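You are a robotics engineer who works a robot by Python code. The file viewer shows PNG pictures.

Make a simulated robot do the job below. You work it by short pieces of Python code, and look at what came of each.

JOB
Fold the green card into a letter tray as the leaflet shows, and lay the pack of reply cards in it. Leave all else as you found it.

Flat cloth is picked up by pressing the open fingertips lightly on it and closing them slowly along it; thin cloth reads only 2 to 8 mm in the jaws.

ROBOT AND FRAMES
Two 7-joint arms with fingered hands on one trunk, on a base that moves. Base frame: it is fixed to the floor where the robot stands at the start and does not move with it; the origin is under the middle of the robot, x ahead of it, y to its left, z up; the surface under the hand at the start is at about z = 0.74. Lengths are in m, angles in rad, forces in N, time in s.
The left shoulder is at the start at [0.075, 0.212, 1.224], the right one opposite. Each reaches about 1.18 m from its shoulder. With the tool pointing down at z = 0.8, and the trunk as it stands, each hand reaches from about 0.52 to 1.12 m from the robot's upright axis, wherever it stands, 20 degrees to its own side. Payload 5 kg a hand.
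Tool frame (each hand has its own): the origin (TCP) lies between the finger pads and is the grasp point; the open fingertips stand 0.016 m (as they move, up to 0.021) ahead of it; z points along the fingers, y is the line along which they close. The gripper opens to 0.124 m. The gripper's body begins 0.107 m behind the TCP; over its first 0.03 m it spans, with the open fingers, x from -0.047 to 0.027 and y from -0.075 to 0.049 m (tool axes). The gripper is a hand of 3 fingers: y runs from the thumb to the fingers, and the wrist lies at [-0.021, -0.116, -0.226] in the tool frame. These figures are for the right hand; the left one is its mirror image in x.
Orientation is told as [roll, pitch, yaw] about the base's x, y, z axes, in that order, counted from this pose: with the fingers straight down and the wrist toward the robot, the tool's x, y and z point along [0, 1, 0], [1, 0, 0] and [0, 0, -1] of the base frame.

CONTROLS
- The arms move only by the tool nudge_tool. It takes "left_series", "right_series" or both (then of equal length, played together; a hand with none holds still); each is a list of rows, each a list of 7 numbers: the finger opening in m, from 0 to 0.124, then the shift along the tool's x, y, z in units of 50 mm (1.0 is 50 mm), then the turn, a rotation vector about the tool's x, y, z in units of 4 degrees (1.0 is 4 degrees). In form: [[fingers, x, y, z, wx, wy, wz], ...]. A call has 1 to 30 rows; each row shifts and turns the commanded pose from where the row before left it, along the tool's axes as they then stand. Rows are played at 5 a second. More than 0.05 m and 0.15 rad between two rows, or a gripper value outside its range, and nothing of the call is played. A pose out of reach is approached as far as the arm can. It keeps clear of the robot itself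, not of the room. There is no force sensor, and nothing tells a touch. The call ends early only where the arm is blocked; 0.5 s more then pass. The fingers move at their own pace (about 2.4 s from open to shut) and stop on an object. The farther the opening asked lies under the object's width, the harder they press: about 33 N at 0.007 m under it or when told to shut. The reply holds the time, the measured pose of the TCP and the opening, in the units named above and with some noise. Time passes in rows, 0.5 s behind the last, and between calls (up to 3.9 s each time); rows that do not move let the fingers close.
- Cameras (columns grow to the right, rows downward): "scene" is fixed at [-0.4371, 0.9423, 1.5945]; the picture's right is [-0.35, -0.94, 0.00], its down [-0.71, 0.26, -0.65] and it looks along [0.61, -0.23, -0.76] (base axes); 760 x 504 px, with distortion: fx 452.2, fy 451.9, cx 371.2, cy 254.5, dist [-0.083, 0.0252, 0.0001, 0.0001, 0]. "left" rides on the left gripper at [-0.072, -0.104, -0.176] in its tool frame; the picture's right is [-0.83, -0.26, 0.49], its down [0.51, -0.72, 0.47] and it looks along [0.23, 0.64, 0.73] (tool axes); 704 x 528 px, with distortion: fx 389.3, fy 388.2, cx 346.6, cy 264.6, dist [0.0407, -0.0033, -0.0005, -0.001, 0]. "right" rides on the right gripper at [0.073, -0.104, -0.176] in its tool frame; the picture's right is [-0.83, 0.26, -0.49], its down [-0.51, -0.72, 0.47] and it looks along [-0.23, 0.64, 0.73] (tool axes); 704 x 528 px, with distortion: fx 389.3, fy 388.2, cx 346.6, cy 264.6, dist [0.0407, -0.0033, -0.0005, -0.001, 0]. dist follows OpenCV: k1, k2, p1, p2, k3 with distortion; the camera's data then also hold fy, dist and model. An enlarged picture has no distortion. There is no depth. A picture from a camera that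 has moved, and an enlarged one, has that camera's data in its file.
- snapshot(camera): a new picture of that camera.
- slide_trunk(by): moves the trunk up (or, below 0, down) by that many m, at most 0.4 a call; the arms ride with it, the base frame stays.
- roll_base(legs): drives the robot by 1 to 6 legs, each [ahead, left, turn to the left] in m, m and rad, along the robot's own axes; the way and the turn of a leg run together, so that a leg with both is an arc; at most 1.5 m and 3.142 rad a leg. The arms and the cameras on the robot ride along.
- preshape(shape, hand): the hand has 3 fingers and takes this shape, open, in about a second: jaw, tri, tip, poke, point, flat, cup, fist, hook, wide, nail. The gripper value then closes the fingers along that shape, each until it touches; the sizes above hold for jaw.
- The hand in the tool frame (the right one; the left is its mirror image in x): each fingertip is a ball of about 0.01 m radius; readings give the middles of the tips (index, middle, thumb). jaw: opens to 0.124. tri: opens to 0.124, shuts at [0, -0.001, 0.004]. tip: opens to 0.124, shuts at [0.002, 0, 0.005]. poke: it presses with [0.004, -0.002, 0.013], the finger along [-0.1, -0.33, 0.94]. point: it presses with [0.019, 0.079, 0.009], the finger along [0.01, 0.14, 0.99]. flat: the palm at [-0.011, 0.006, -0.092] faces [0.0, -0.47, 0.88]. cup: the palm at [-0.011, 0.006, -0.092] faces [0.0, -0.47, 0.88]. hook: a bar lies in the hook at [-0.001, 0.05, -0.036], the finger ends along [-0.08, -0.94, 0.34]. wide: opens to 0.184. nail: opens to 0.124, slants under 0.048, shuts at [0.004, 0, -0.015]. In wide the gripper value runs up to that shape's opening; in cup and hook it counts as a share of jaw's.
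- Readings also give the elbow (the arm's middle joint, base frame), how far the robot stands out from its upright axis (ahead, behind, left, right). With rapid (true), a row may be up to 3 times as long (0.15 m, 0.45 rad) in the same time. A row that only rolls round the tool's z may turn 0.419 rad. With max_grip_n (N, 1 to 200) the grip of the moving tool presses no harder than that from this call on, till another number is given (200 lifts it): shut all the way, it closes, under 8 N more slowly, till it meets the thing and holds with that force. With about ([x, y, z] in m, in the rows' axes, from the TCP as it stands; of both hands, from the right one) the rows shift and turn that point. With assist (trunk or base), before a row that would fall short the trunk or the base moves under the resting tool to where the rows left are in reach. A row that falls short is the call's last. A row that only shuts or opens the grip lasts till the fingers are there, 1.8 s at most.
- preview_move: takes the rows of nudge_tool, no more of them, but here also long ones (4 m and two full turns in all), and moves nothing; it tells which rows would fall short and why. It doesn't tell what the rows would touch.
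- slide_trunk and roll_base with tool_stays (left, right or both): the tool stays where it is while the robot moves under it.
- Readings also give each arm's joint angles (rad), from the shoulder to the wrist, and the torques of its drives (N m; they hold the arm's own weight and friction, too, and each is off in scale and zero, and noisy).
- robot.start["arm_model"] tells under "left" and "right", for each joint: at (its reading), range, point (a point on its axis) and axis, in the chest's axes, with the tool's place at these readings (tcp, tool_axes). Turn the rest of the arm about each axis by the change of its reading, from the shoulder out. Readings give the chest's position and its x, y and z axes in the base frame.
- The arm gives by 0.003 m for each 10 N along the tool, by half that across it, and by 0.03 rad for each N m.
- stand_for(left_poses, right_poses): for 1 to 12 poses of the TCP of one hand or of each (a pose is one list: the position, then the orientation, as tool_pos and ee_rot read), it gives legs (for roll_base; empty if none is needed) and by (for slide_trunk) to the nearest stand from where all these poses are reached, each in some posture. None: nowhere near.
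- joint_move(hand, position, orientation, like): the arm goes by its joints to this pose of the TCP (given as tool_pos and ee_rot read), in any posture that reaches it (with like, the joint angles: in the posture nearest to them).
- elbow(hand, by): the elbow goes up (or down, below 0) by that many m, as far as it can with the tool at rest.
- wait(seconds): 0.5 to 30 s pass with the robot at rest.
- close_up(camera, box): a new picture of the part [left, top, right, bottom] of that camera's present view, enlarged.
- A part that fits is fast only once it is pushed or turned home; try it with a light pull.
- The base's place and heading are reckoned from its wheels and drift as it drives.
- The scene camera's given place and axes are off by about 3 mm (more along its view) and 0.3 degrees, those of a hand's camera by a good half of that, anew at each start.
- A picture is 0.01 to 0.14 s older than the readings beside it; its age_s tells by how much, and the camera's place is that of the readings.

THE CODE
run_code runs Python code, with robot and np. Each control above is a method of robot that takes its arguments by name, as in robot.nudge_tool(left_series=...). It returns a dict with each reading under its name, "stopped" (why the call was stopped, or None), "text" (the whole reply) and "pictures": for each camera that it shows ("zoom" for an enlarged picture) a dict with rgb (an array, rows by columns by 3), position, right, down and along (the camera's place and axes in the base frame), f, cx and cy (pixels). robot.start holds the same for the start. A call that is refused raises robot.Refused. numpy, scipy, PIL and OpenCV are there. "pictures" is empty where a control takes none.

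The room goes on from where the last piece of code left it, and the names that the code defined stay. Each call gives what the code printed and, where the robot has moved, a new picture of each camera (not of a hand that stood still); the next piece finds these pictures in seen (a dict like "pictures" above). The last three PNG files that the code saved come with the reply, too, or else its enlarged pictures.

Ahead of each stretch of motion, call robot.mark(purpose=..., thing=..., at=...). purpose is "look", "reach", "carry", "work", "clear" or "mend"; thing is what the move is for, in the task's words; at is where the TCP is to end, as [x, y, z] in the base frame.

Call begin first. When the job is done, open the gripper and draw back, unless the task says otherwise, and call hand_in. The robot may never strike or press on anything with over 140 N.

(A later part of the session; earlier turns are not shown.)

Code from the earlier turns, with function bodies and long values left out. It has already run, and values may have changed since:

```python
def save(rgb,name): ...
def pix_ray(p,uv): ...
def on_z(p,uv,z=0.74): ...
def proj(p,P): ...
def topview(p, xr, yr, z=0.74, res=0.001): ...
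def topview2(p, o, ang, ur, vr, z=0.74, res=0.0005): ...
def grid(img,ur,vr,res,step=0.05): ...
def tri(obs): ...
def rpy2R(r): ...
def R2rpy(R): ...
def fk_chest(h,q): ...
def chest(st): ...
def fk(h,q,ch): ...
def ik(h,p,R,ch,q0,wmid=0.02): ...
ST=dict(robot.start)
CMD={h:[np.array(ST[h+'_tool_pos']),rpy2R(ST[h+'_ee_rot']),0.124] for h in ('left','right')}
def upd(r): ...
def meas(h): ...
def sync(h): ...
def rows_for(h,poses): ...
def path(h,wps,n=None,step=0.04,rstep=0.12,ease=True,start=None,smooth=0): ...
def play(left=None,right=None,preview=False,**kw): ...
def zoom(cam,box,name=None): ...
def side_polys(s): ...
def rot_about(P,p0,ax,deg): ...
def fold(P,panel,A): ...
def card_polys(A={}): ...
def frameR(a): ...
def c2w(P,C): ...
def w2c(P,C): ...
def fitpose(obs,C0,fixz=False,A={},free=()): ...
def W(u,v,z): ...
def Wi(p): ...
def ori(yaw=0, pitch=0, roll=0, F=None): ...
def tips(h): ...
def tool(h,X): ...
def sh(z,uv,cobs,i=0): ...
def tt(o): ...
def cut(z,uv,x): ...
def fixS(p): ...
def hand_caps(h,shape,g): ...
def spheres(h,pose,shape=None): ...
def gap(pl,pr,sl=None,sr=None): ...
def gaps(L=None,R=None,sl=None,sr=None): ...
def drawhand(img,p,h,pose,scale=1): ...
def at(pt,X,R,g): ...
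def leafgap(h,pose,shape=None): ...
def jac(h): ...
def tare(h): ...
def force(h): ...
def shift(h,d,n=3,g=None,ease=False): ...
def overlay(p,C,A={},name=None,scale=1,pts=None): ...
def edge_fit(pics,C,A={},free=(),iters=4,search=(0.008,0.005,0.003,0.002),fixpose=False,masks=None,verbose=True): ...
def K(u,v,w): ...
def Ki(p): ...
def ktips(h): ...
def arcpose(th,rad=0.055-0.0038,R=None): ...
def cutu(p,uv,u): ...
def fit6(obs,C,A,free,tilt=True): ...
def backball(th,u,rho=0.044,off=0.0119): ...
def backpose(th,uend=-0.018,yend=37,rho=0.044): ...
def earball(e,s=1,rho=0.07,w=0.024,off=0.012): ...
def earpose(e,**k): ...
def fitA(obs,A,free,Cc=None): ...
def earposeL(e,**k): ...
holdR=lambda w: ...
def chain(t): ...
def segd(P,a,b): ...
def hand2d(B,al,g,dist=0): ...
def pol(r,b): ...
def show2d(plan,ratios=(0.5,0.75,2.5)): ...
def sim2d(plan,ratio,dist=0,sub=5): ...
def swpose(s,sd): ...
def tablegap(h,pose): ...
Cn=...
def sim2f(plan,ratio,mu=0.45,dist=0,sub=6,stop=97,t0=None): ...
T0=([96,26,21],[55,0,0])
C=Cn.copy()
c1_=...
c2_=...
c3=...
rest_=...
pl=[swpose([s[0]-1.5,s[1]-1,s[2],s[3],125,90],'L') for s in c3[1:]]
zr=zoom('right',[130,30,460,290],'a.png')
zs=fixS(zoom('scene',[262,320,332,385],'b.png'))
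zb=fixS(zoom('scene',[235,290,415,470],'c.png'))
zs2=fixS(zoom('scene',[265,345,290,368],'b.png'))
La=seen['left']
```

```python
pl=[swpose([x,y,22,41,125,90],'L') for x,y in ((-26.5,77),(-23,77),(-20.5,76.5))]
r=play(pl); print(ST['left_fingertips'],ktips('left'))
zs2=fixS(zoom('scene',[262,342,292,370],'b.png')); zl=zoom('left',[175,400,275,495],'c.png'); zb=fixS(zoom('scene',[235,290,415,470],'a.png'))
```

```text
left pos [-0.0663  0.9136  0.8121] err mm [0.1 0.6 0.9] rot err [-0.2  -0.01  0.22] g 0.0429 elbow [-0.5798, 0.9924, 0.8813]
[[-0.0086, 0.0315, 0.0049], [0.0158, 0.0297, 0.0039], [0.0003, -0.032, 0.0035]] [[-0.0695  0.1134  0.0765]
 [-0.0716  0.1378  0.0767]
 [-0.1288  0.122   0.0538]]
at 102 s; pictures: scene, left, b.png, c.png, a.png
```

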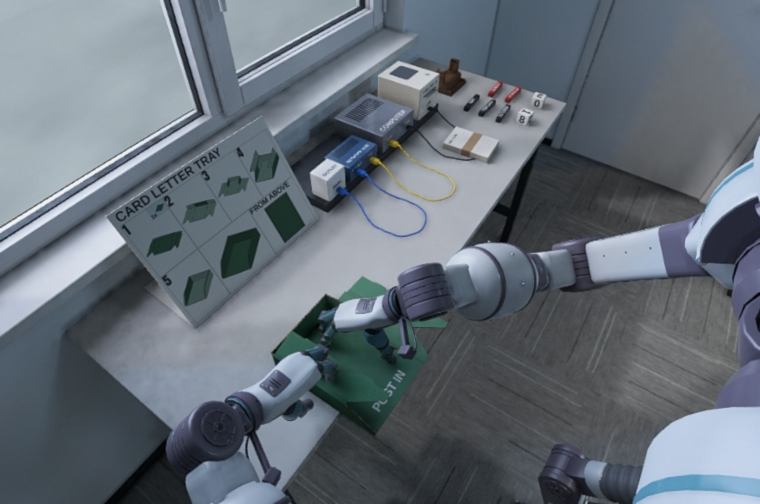

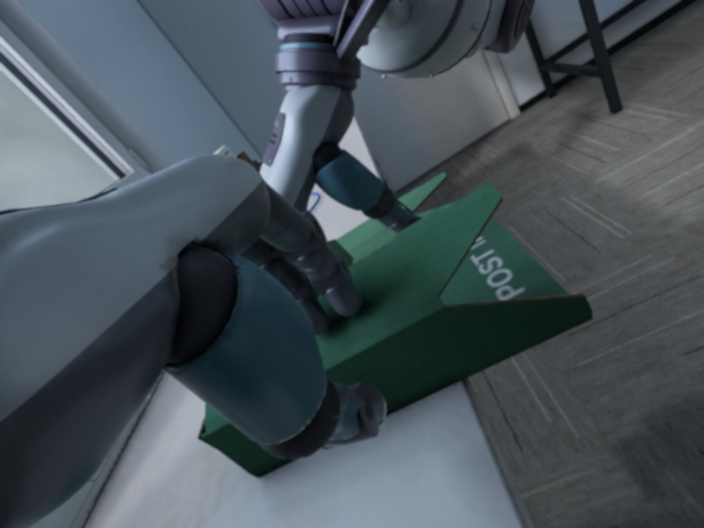

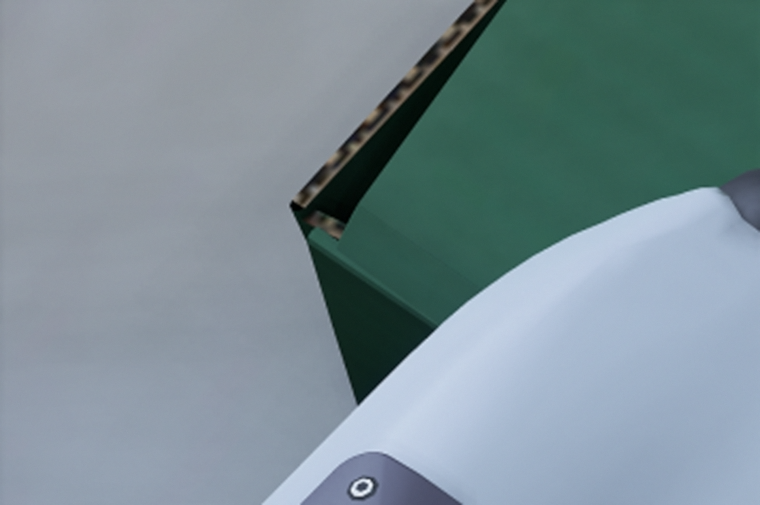

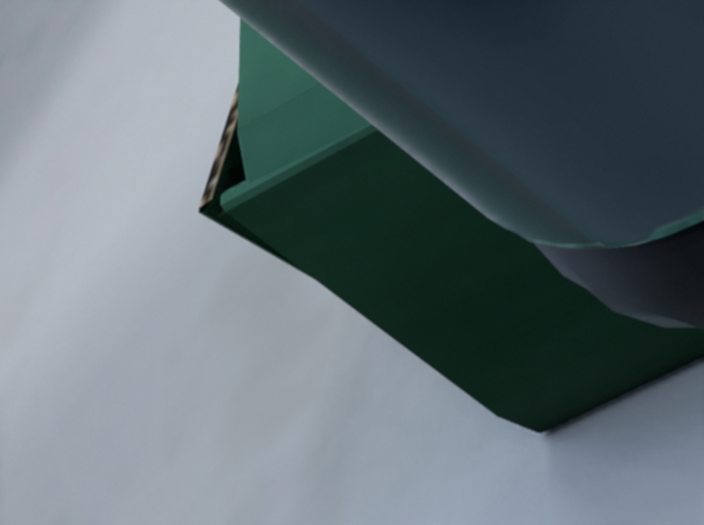

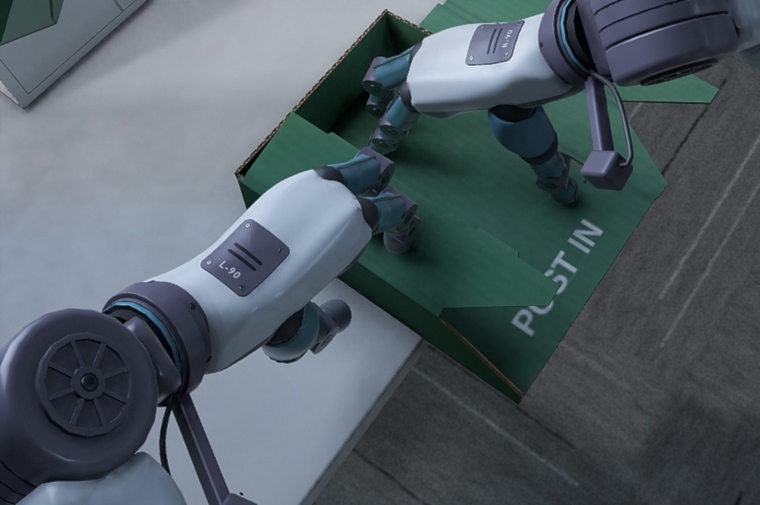

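```python
TL=[[-18,73,22,37],[-19,69.5,21,32],[-21,65.5,20,28],[-23,61.5,18,26],[-24.8,58,16,25],[-26.7,50.5,10,25],[-26.8,46,6,25],[-26.6,41.5,3,24],[-25.8,37.5,0,22],[-24.7,34,-4,20],[-21.5,29.6,-10,16],[-18.4,27,-13,11.5]]
pl=[swpose(s+[125,90],'L') for s in TL]
print(gaps(pl,None))
r=play(pl[:6]); print(ST['left_fingertips'],ktips('left'),ktips('right'),force('right'))
zs2=fixS(zoom('scene',[262,342,292,370],'b.png')); zl=zoom('left',[165,400,275,510],'c.png'); zr=zoom('right',[0,30,460,360],'a.png')
```

```text
[0.064 0.06  0.056 0.051 0.047 0.04  0.037 0.034 0.031 0.025 0.016 0.011]
left pos [-0.0588  0.9019  0.8125] err mm [ 0.1 -0.2 19.6] rot err [-0.   -0.34  0.37] g 0.0249 elbow [-0.5549, 1.0091, 0.8955]
[[-0.0082, 0.0232, 0.0052], [0.0159, 0.0241, 0.0055], [-0.0019, -0.0107, 0.0001]] [[-0.0628  0.1133  0.0684]
 [-0.062   0.1374  0.0684]
 [-0.0971  0.1194  0.0675]] [[0.0089 0.1918 0.0104]
 [0.032  0.2008 0.01  ]
 [0.0544 0.0557 0.0098]] [ -5.3  -6.3 -10.2]
at 104 s; pictures: scene, left, b.png, c.png, a.png
```

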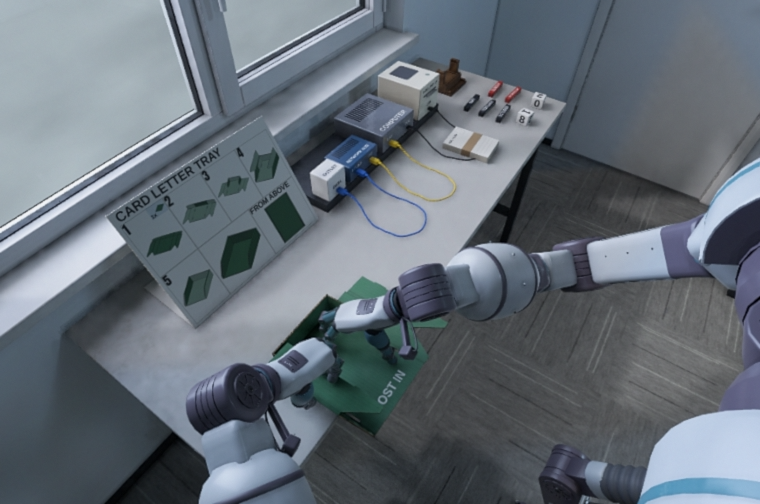

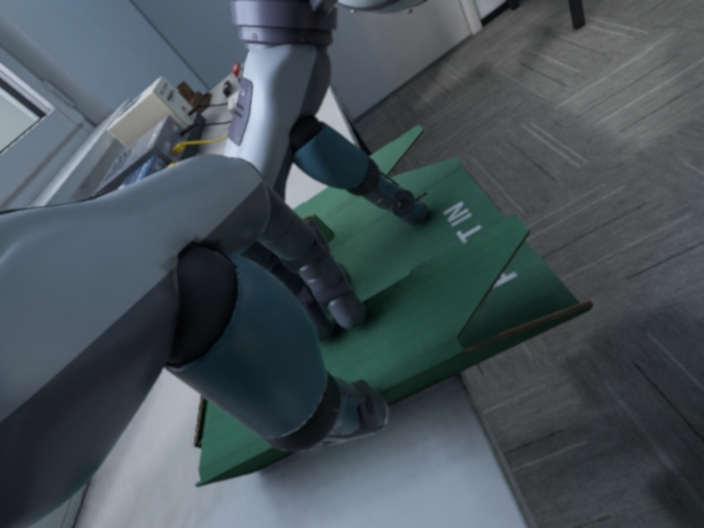

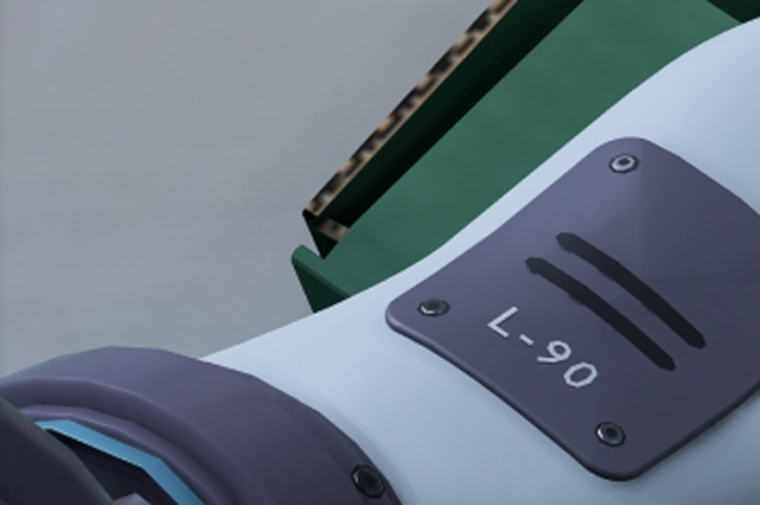

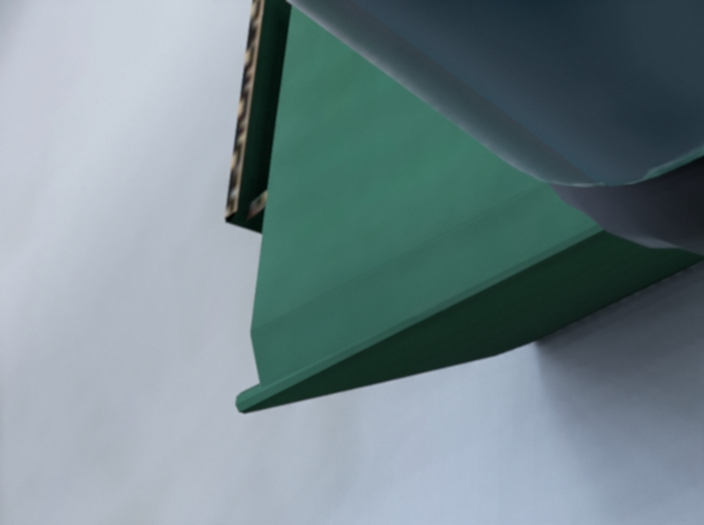

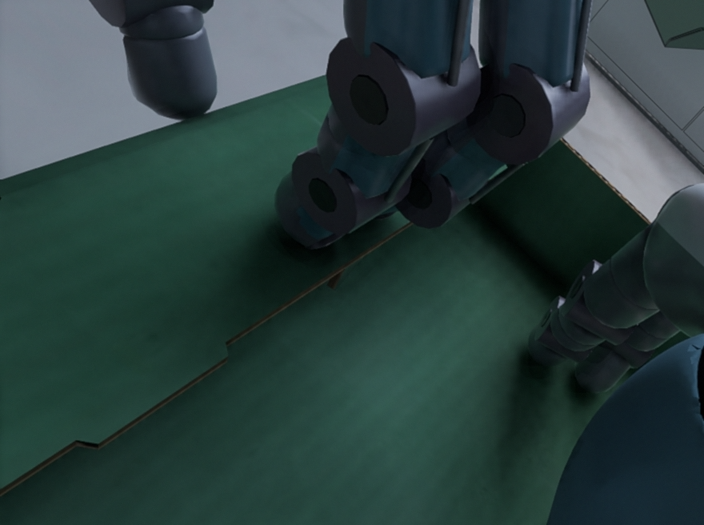

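```python
print(force('left'))
print(Ki(on_z(zr,[(333,287)],0.743+0.005)))
pl=[swpose(s+[125,90],'L') for s in ([-27.5,64,9,25],[-28.5,71,8,30],[-28.5,72,8,39],[-28.5,72,9,47],[-28.5,72,13,52],[-28.5,72,18,52],[-28.5,72,22,52])]
robot.mark(purpose='mend',thing='left inner flap of the green card',at=list(map(float,pl[-1][0])))
r=play(pl); print(ST['left_fingertips'],ktips('left'),ktips('right'),force('right'),force('left'))
zs2=fixS(zoom('scene',[255,335,300,378],'b.png')); zb=fixS(zoom('scene',[235,290,415,470],'c.png')); zr=zoom('right',[0,30,460,360],'a.png')
```

```text
[  7.8  12.6 -34.6]
[[-0.0648  0.1445  0.005 ]]
left pos [-0.0641  0.9114  0.8037] err mm [ 0.7  0.8 -1. ] rot err [ 0.23 -0.03  0.04] g 0.0511 elbow [-0.5838, 0.993, 0.8798]
[[-0.0085, 0.0363, 0.0045], [0.0156, 0.037, 0.0053], [-0.0005, -0.0357, 0.0035]] [[-0.0621  0.1139  0.07  ]
 [-0.0611  0.138   0.0696]
 [-0.1293  0.1219  0.0442]] [[0.0089 0.1951 0.0093]
 [0.0327 0.2012 0.0093]
 [0.0544 0.059  0.0085]] [ -5.3  -5.8 -13.2] [4.3 8.8 5.1]
at 106 s; pictures: scene, left, b.png, c.png, a.png
```

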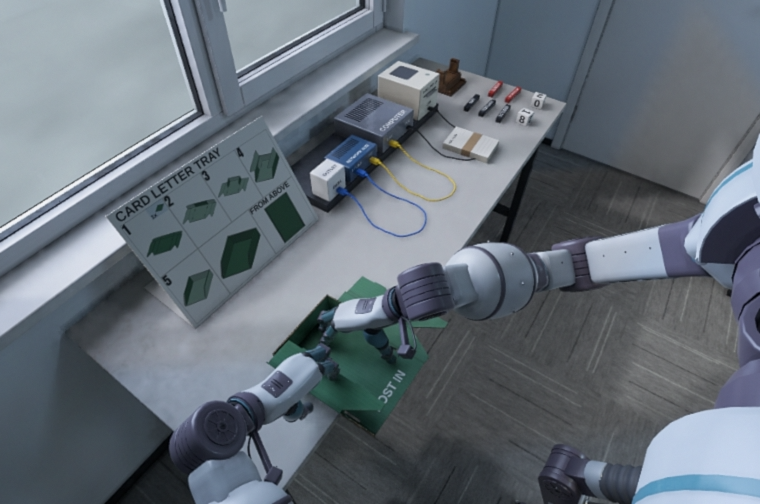

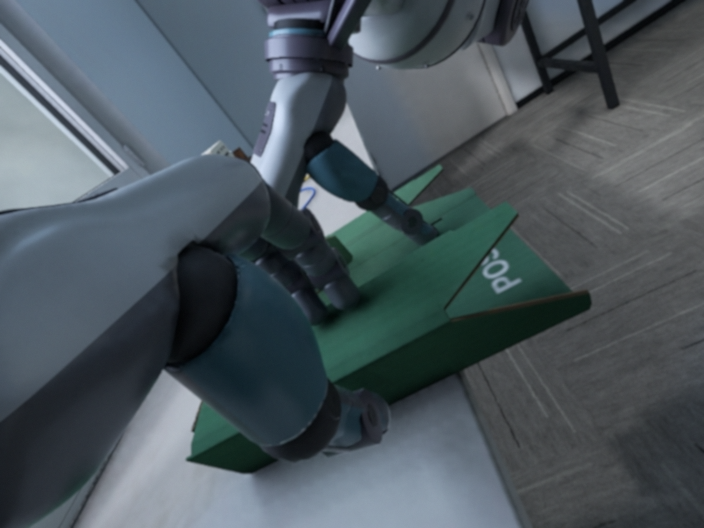

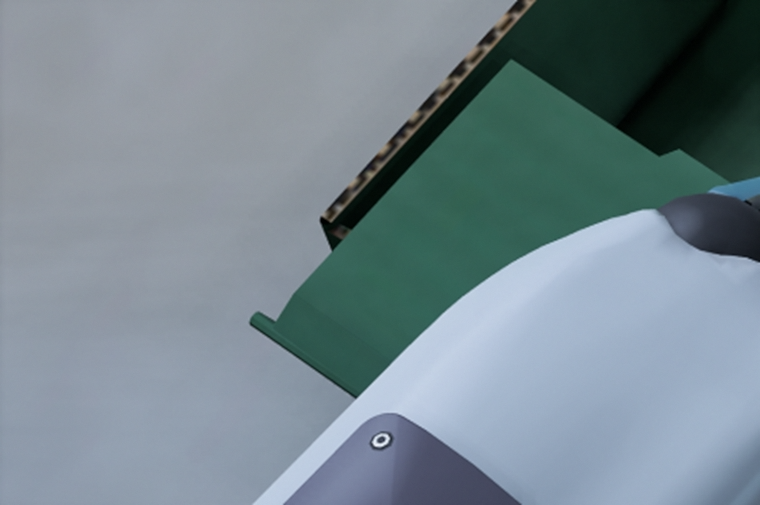

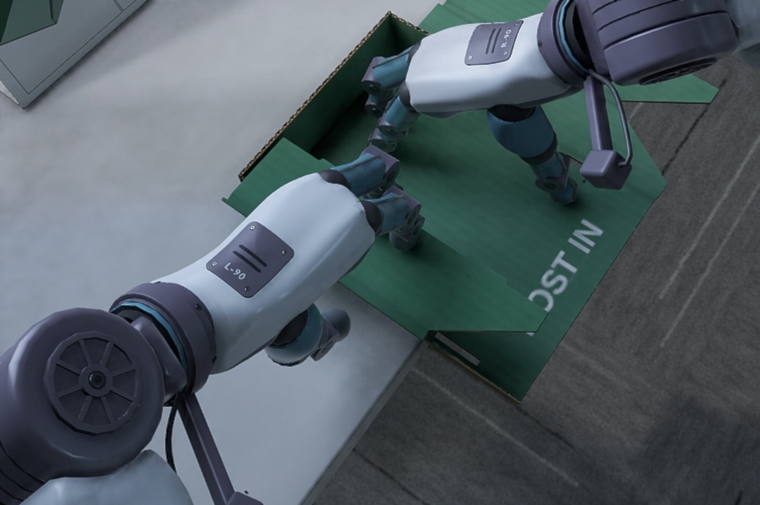

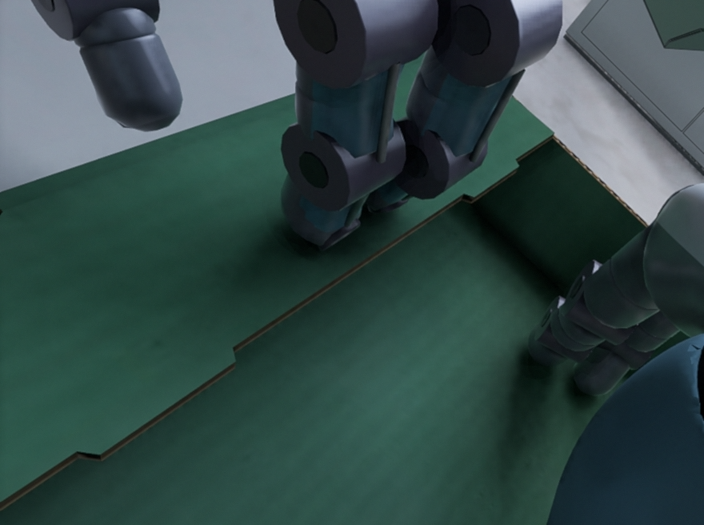

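```python
pl=[swpose(s+[125,90],'L') for s in ([-27.5,76,22,52],[-25,82,22,52],[-22,87,22,52],[-20,90,22,52])]
r=play(pl); print(ktips('left'))
zs2=fixS(zoom('scene',[255,335,300,378],'b.png')); zb=fixS(zoom('scene',[235,290,415,470],'c.png')); zr=zoom('right',[100,30,460,300],'a.png')
```

```text
left pos [-0.0693  0.9184  0.8217] err mm [ 0.3  0.8 -1. ] rot err [ 0.39 -0.06  0.08] g 0.0497 elbow [-0.5808, 0.9994, 0.8836]
[[-0.0708  0.1136  0.0879]
 [-0.0716  0.1376  0.0875]
 [-0.138   0.1216  0.0622]]
at 107 s; pictures: scene, left, b.png, c.png, a.png
```

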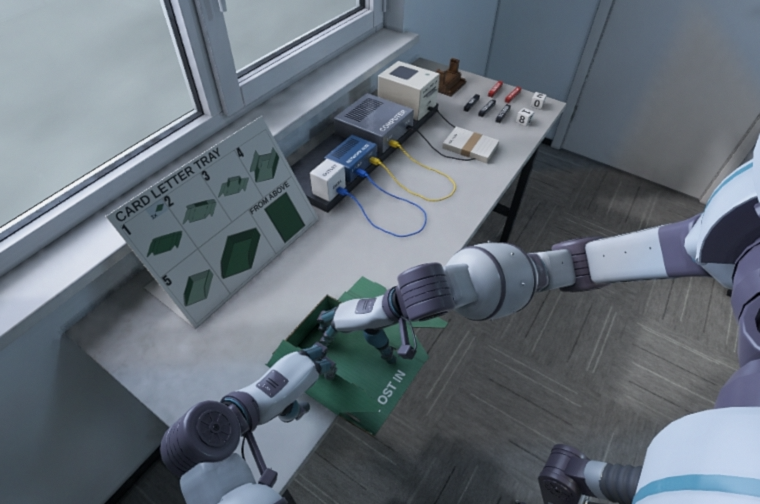

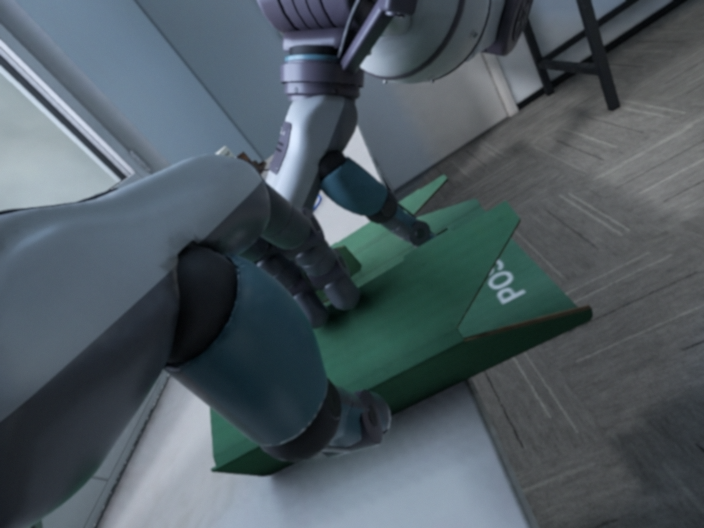

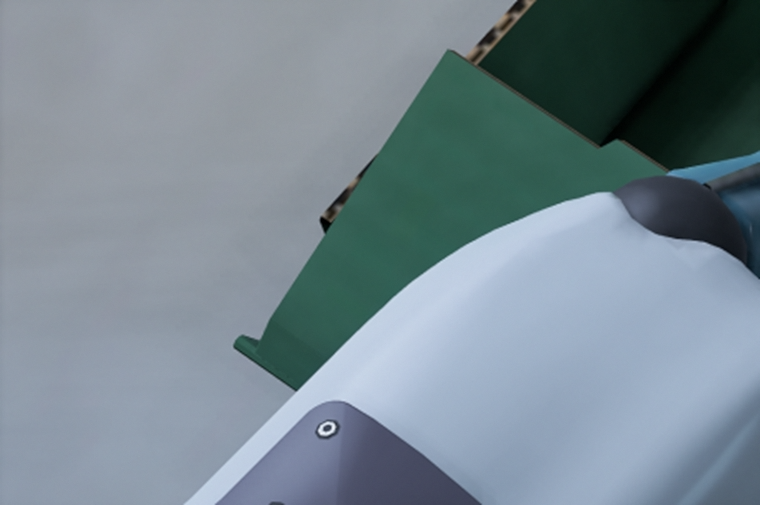

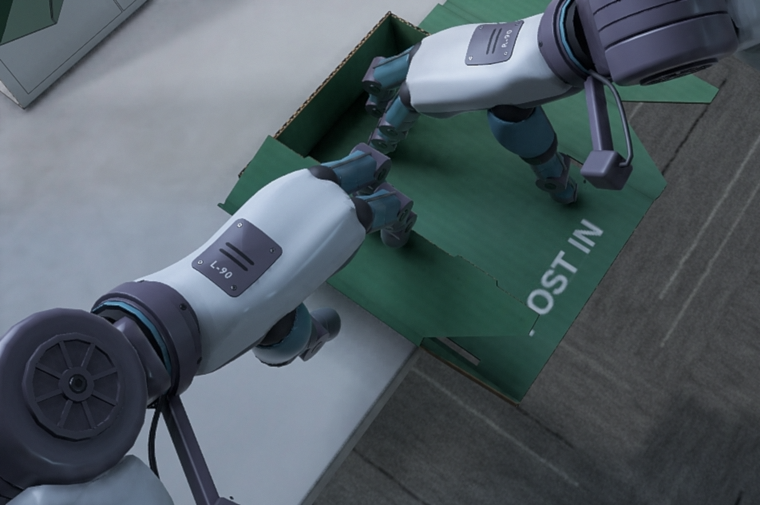

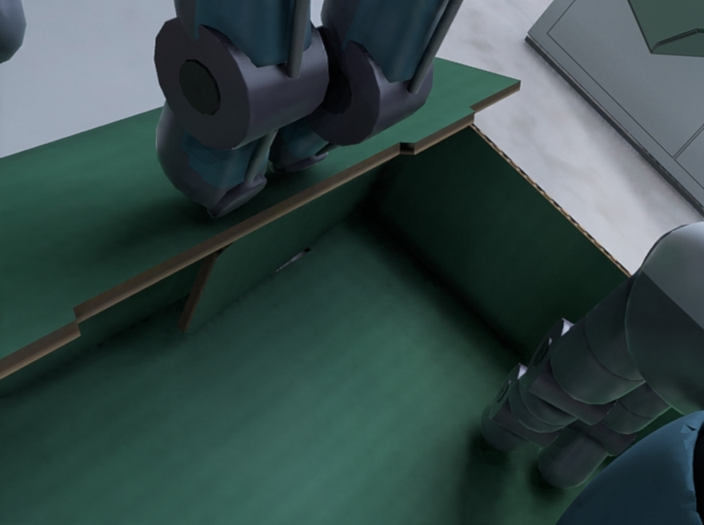

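```python
La=seen['left']
Cn,An=fit6([(zb,(666,181),(0.109,-0.002,0),'outerR'),(zb,(719,88),(0.2055,0.005,0),'innerR'),(zb,(518,404),(-0.0925,0,-0.003),'base'),(zb,(389,12),(0.088,0.298,-0.0015),'back'),(zs2,(320,219),(-0.088,0.298,-0.003),'back')],C,{'back':83},('back',),tilt=False)
A=fitA([(zr,(183,327),(-0.1975,0.25,-0.0015),'earL'),(zr,(188,335),(-0.194,0.2465,0),'earL'),(zs2,(320,219),(-0.088,0.298,-0.003),'back'),(zb,(389,12),(0.088,0.298,-0.0015),'back')],{'back':88,'earL':98},('back','earL'),Cn)
for nm,o in (('flap rear corner',[(zr,(520,82)),(zs2,(448,51))]),('wall front top',[(zb,(419,343)),(La,(464,341))]),('wall rear top',[(zs2,(235,347)),(La,(212,470))]),('flap tip',[(zb,(539,316)),(La,(507,203))])):
    X,e=tri(o); print(nm,Ki(X),e)
overlay(zr,Cn,dict(A,wallL=70,flapL=75),name='a.png',scale=1.4)
```

```text
pose [ 0.0049 -0.1297  0.743 ] yaw 0.19 tilt [0. 0.] {'back': 88.0} 
res [0.8 0.9 0.2 0.7 0.2]
{'back': 87.3, 'earL': 94.9} [1.1 0.4 0.7 0.9]
flap rear corner [-0.0607  0.2358  0.0815] [0.0005, 0.0005]
wall front top [-0.1105  0.0669  0.0461] [0.0, 0.0]
wall rear top [-0.1128  0.2433  0.0497] [0.0003, 0.0003]
flap tip [-0.0607  0.006   0.0764] [0.0011, 0.0011]
at 107 s; pictures: a.png
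```

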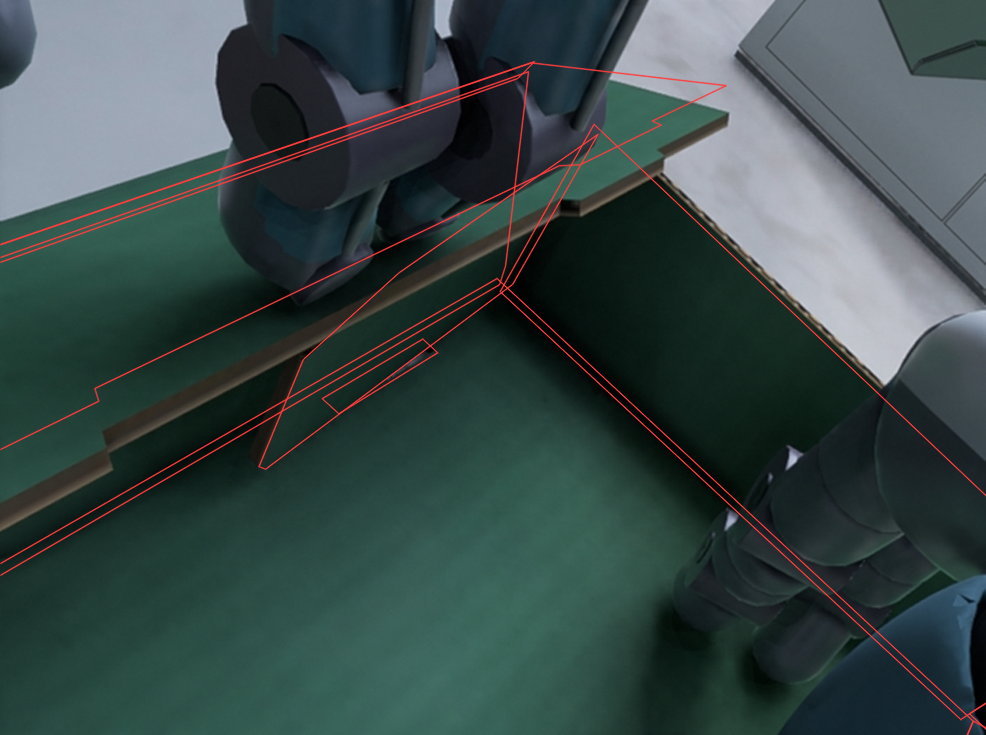

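```python
C=Cn.copy()
def two(F,T):
    d=np.array(T,float)-np.array(F,float); return [F[0],F[1],np.degrees(np.arctan2(-d[1],d[0])),np.linalg.norm(d)-20.5]
TL=[two(*a) for a in [((-21,87),(43,54)),((-22,84.5),(40,44)),((-23,83.5),(35,41)),((-28,82),(28,42)),((-34,80),(20,43)),((-38.7,78),(14,43)),((-41.5,73),(12.5,43)),((-43.5,67),(12,43)),((-44.4,62),(12,42)),((-44.4,57),(12,42)),((-42,48),(12,41)),((-37.3,40),(12,40)),((-31.4,34),(12,37)),((-24.9,29),(12,33.5)),((-18.4,27),(12,31))]]
print(np.array(TL).round(1).T)
pl=[swpose(s+[125,90],'L') for s in TL]; print(gaps(pl,None))
robot.mark(purpose='work',thing='left inner flap of the green card',at=list(map(float,pl[-1][0])))
r=play(pl[:8]); print(ST['left_fingertips'],ktips('left'),ktips('right'),force('right'))
zs2=fixS(zoom('scene',[255,335,300,378],'b.png')); zl=zoom('left',[165,380,295,510],'c.png'); zr=zoom('right',[0,30,460,360],'a.png')
```

```text
[[-21.  -22.  -23.  -28.  -34.  -38.7 -41.5 -43.5 -44.4 -44.4 -42.  -37.3 -31.4 -24.9 -18.4]
 [ 87.   84.5  83.5  82.   80.   78.   73.   67.   62.   57.   48.   40.   34.   29.   27. ]
 [ 27.3  33.2  36.2  35.5  34.4  33.6  29.1  23.4  19.5  14.9   7.4  -0.   -4.   -7.   -7.5]
 [ 51.5  53.6  51.4  48.3  45.   42.8  41.3  40.   39.3  37.9  34.   28.8  23.   16.7  10.2]]
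[0.061 0.061 0.06  0.056 0.051 0.048 0.046 0.04  0.035 0.031 0.026 0.022 0.021 0.019 0.02 ]
left pos [-0.055   0.8937  0.8002] err mm [-1.7  0.1 -1. ] rot err [ 0.07  0.11 -0.02] g 0.0384 elbow [-0.5744, 0.9821, 0.8731]
[[-0.0082, 0.0301, 0.0053], [0.0157, 0.0304, 0.0051], [-0.0002, -0.0327, 0.004]] [[-0.0477  0.1118  0.0642]
 [-0.0475  0.1357  0.0645]
 [-0.1059  0.1198  0.0406]] [[0.0096 0.1937 0.0103]
 [0.0326 0.2016 0.0104]
 [0.0547 0.0575 0.0093]] [ -5.9  -6.1 -11.3]
at 109 s; pictures: scene, left, b.png, c.png, a.png
```

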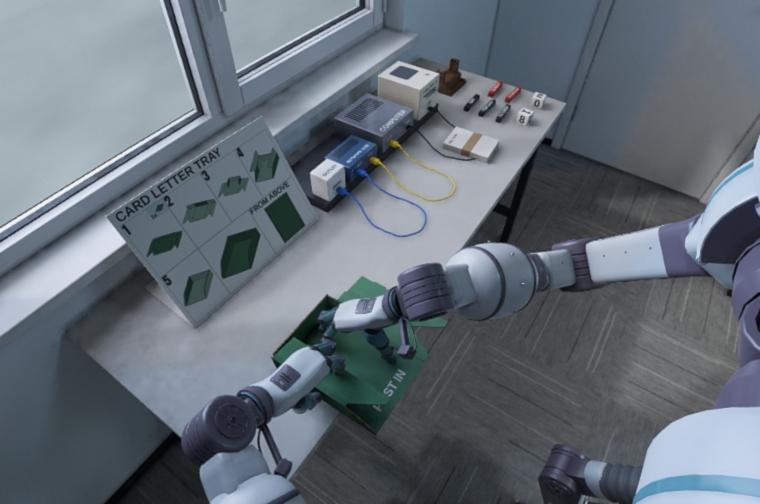

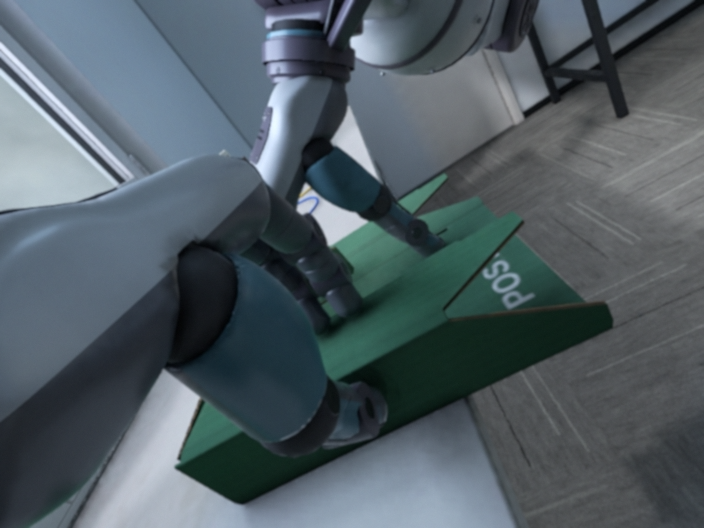

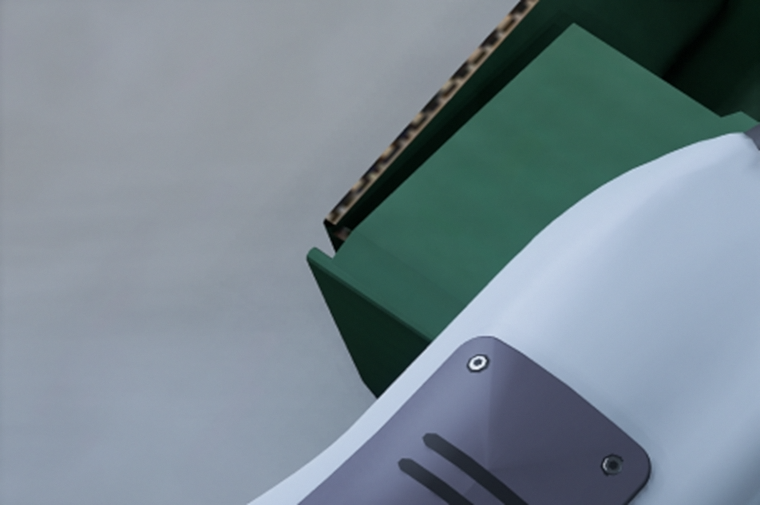

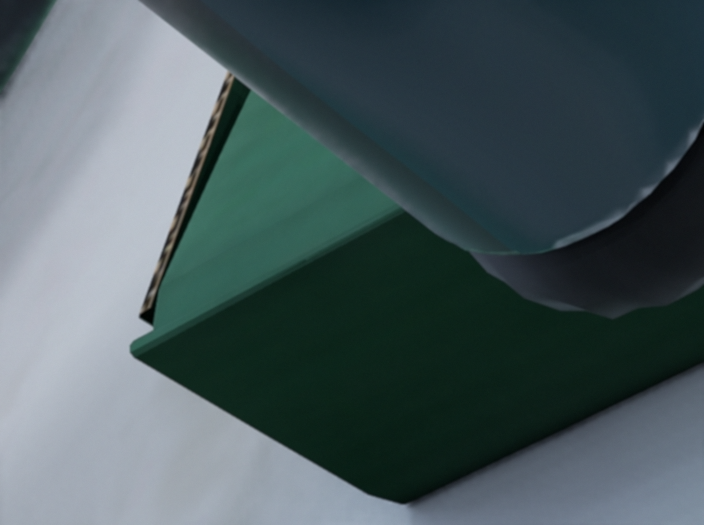

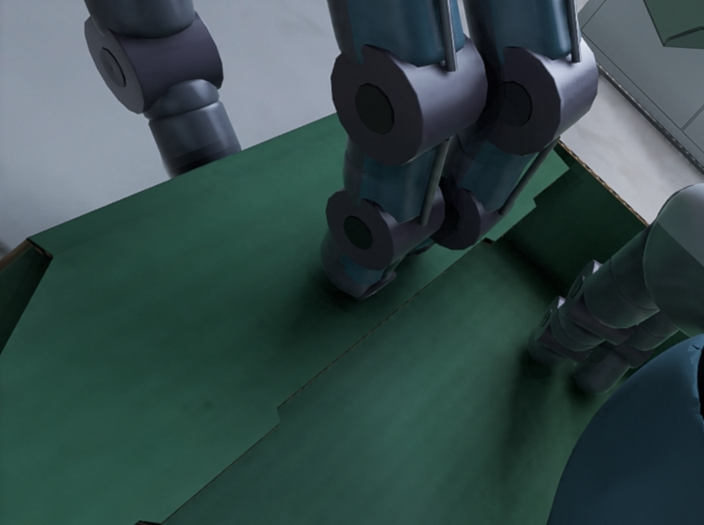

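```python
tare('left')
r=play(pl[8:11]); print(ST['left_fingertips'],ktips('left'),force('left'))
err=meas('left')[0]-CMD['left'][0]
if err[2]<0.004:
    r=play(pl[11:13]); print(ST['left_fingertips'],ktips('left'),force('left'))
zs2=fixS(zoom('scene',[255,335,300,378],'b.png')); zl=zoom('left',[120,330,330,528],'c.png'); zr=zoom('right',[0,30,460,360],'a.png')
```

```text
left pos [-0.053   0.8929  0.7902] err mm [-0.1 -0.3 -0.7] rot err [0.14 0.09 0.06] g 0.0339 elbow [-0.5473, 1.0104, 0.895]
[[-0.0085, 0.025, 0.004], [0.0149, 0.0272, 0.0038], [0.0001, -0.0249, 0.004]] [[-0.0504  0.1127  0.0464]
 [-0.0482  0.1361  0.0468]
 [-0.0999  0.1213  0.0401]] [ 0.7  1.7 -1.5]
left pos [-0.0545  0.8955  0.7828] err mm [ 0.9 -1.2  1.1] rot err [-0.19 -0.34  0.1 ] g 0.0301 elbow [-0.5214, 1.0194, 0.9063]
[[-0.0079, 0.0218, 0.0043], [0.0159, 0.0238, 0.0041], [-0.0011, -0.0217, 0.0031]] [[-0.0572  0.1136  0.0341]
 [-0.0552  0.1374  0.0343]
 [-0.1005  0.1203  0.0381]] [-1.6  3.8 -2.6]
at 111 s; pictures: scene, left, b.png, c.png, a.png
```

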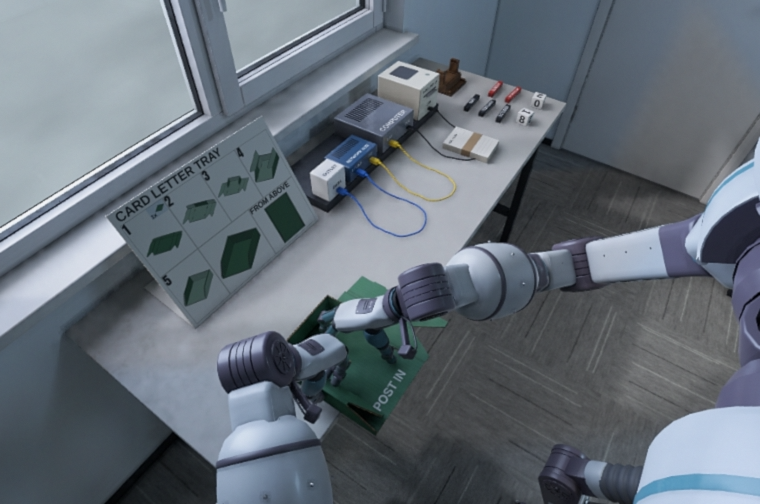

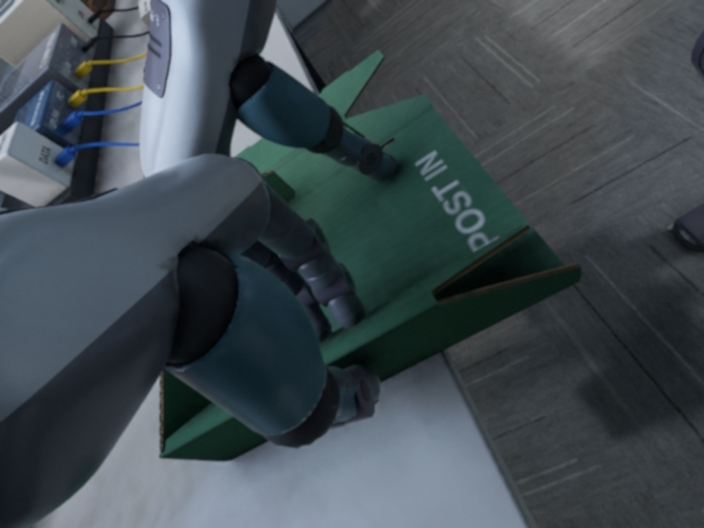

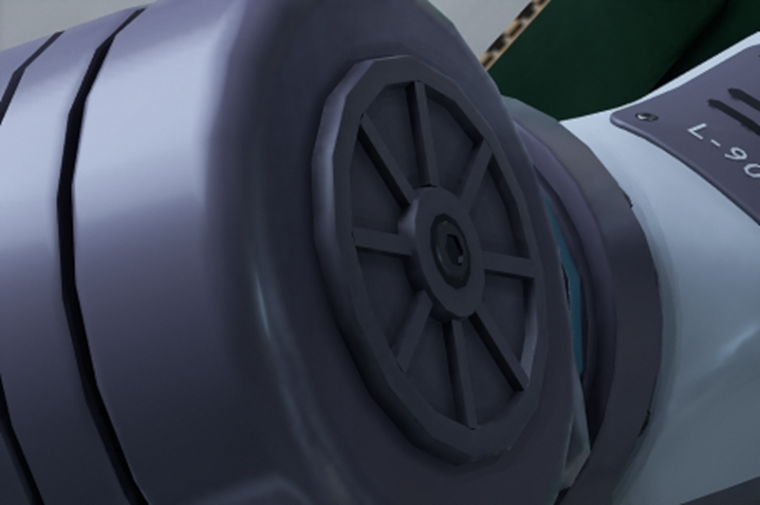

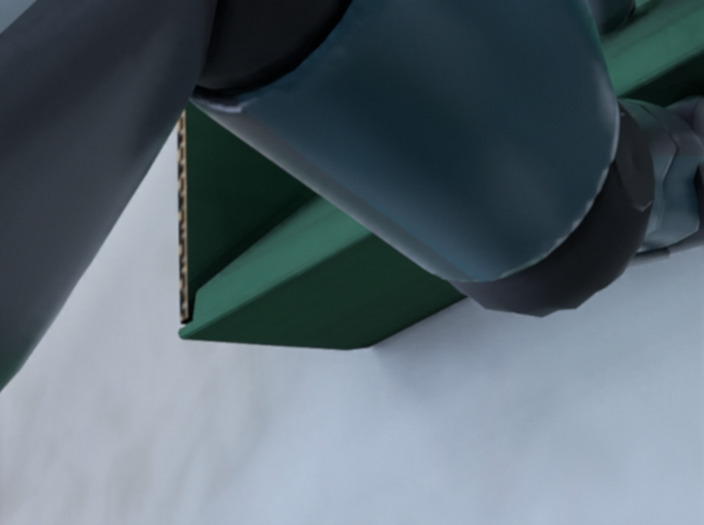

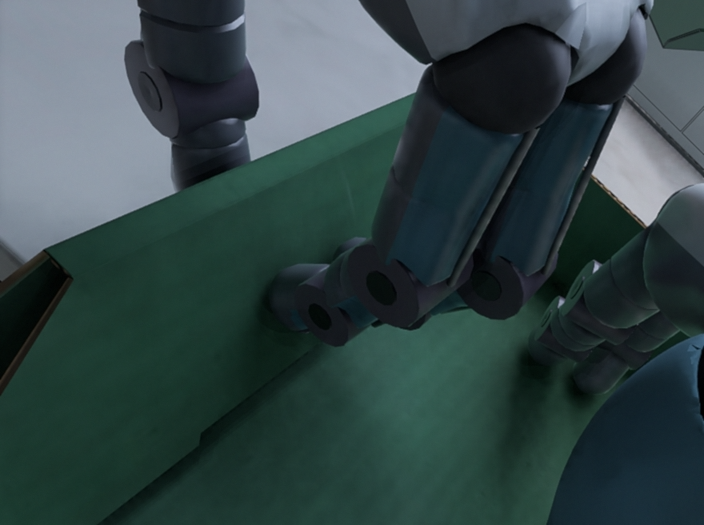

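```python
pl2=[swpose(two(*a)+[125,90],'L') for a in [((-28,31.5),(12,35)),((-24.9,29),(12,33)),((-21.5,27.5),(12,31.5)),((-18.4,26.5),(12,30)),((-18.4,26.5),(12,30))]]
r=play(pl2); print(ST['left_fingertips'],ktips('left'),force('left'))
zb=fixS(zoom('scene',[310,370,400,445],'b.png')); zl=zoom('left',[400,190,620,350],'c.png'); zr=zoom('right',[0,120,330,400],'a.png')
```

```text
left pos [-0.0582  0.9006  0.7762] err mm [ 0.8 -1.3  1.8] rot err [ 0.13 -0.25  0.14] g 0.0301 elbow [-0.5199, 1.0229, 0.9073]
[[-0.0088, 0.0228, 0.0042], [0.0159, 0.0238, 0.0041], [-0.0011, -0.0217, 0.0031]] [[-0.0628  0.1126  0.0264]
 [-0.0618  0.1373  0.0265]
 [-0.1069  0.1202  0.0326]] [-4.3  2.  -2.9]
at 113 s; pictures: scene, left, b.png, c.png, a.png
```

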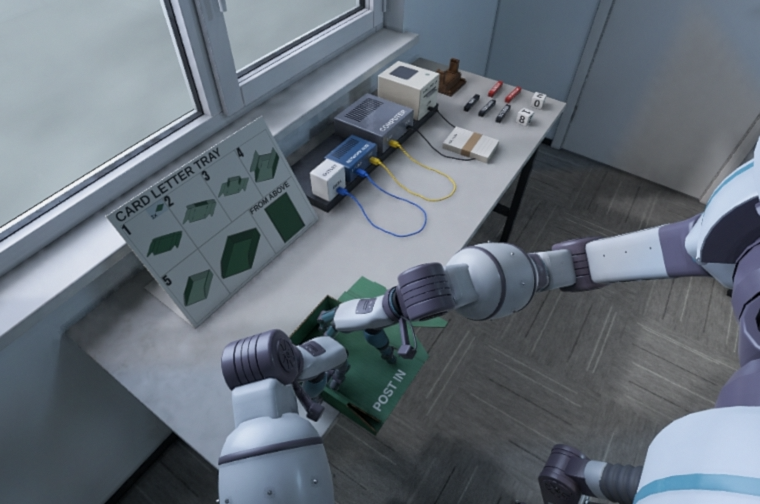

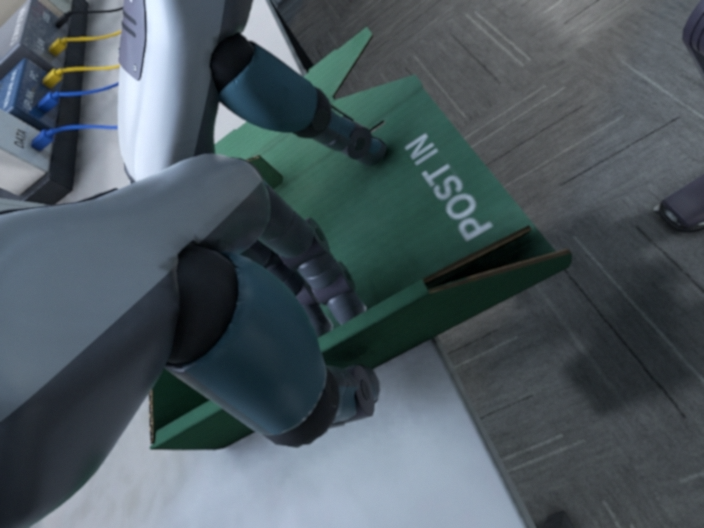

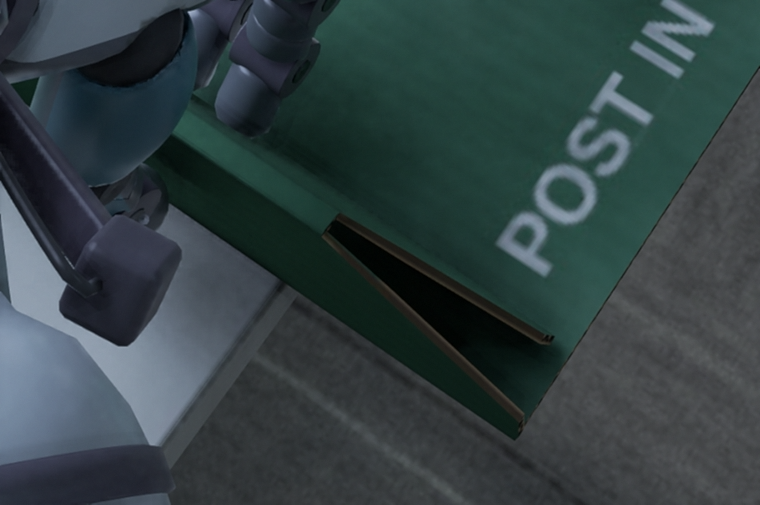

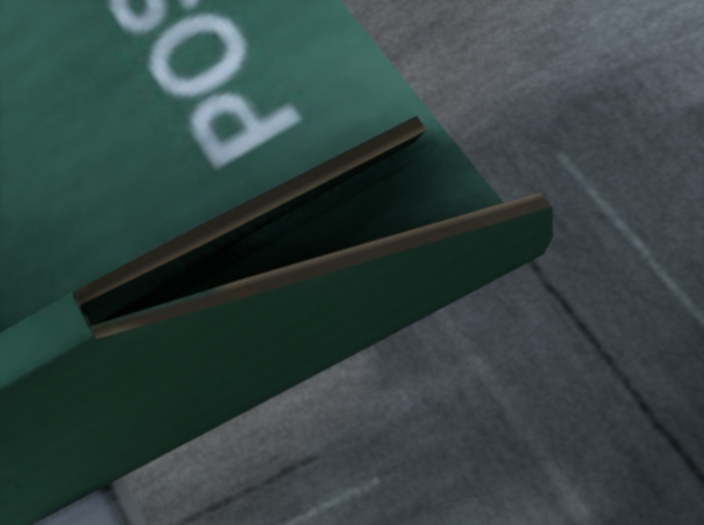

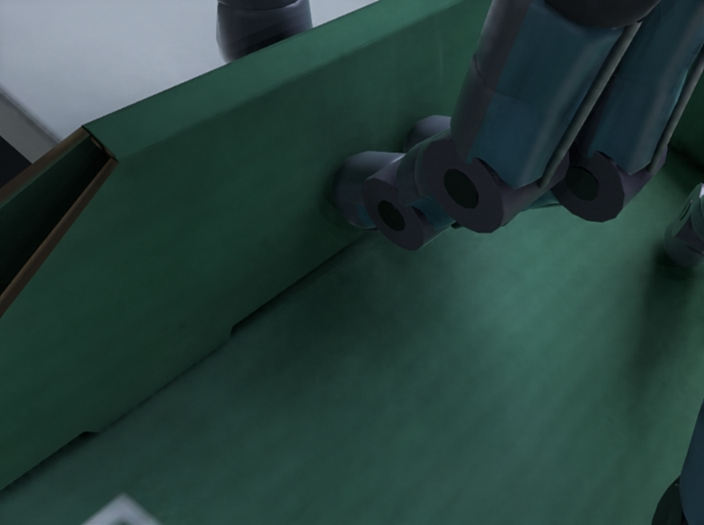

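```python
p,R_,g=CMD['left']
r=play([(p,R_,0.0)]*3,max_grip_n=35); print(r['text'].split('\n')[0],ST['left_fingertips'],ktips('left'),force('left'))
zb=fixS(zoom('scene',[310,370,400,445],'b.png')); zl=zoom('left',[400,190,620,350],'c.png'); zr=zoom('right',[0,120,330,400],'a.png')
```

```text
left pos [-0.0583  0.9009  0.7761] err mm [ 0.7 -1.   1.7] rot err [ 0.13 -0.25  0.14] g 0.0302 elbow [-0.5197, 1.0233, 0.9057]
t: 120.8 [[-0.0088, 0.0228, 0.0042], [0.0159, 0.0238, 0.0041], [-0.0011, -0.0217, 0.0031]] [[-0.0631  0.1127  0.0263]
 [-0.0621  0.1374  0.0264]
 [-0.1072  0.1202  0.0325]] [-4.   2.4 -2.9]
at 122 s; pictures: scene, b.png, c.png, a.png
```

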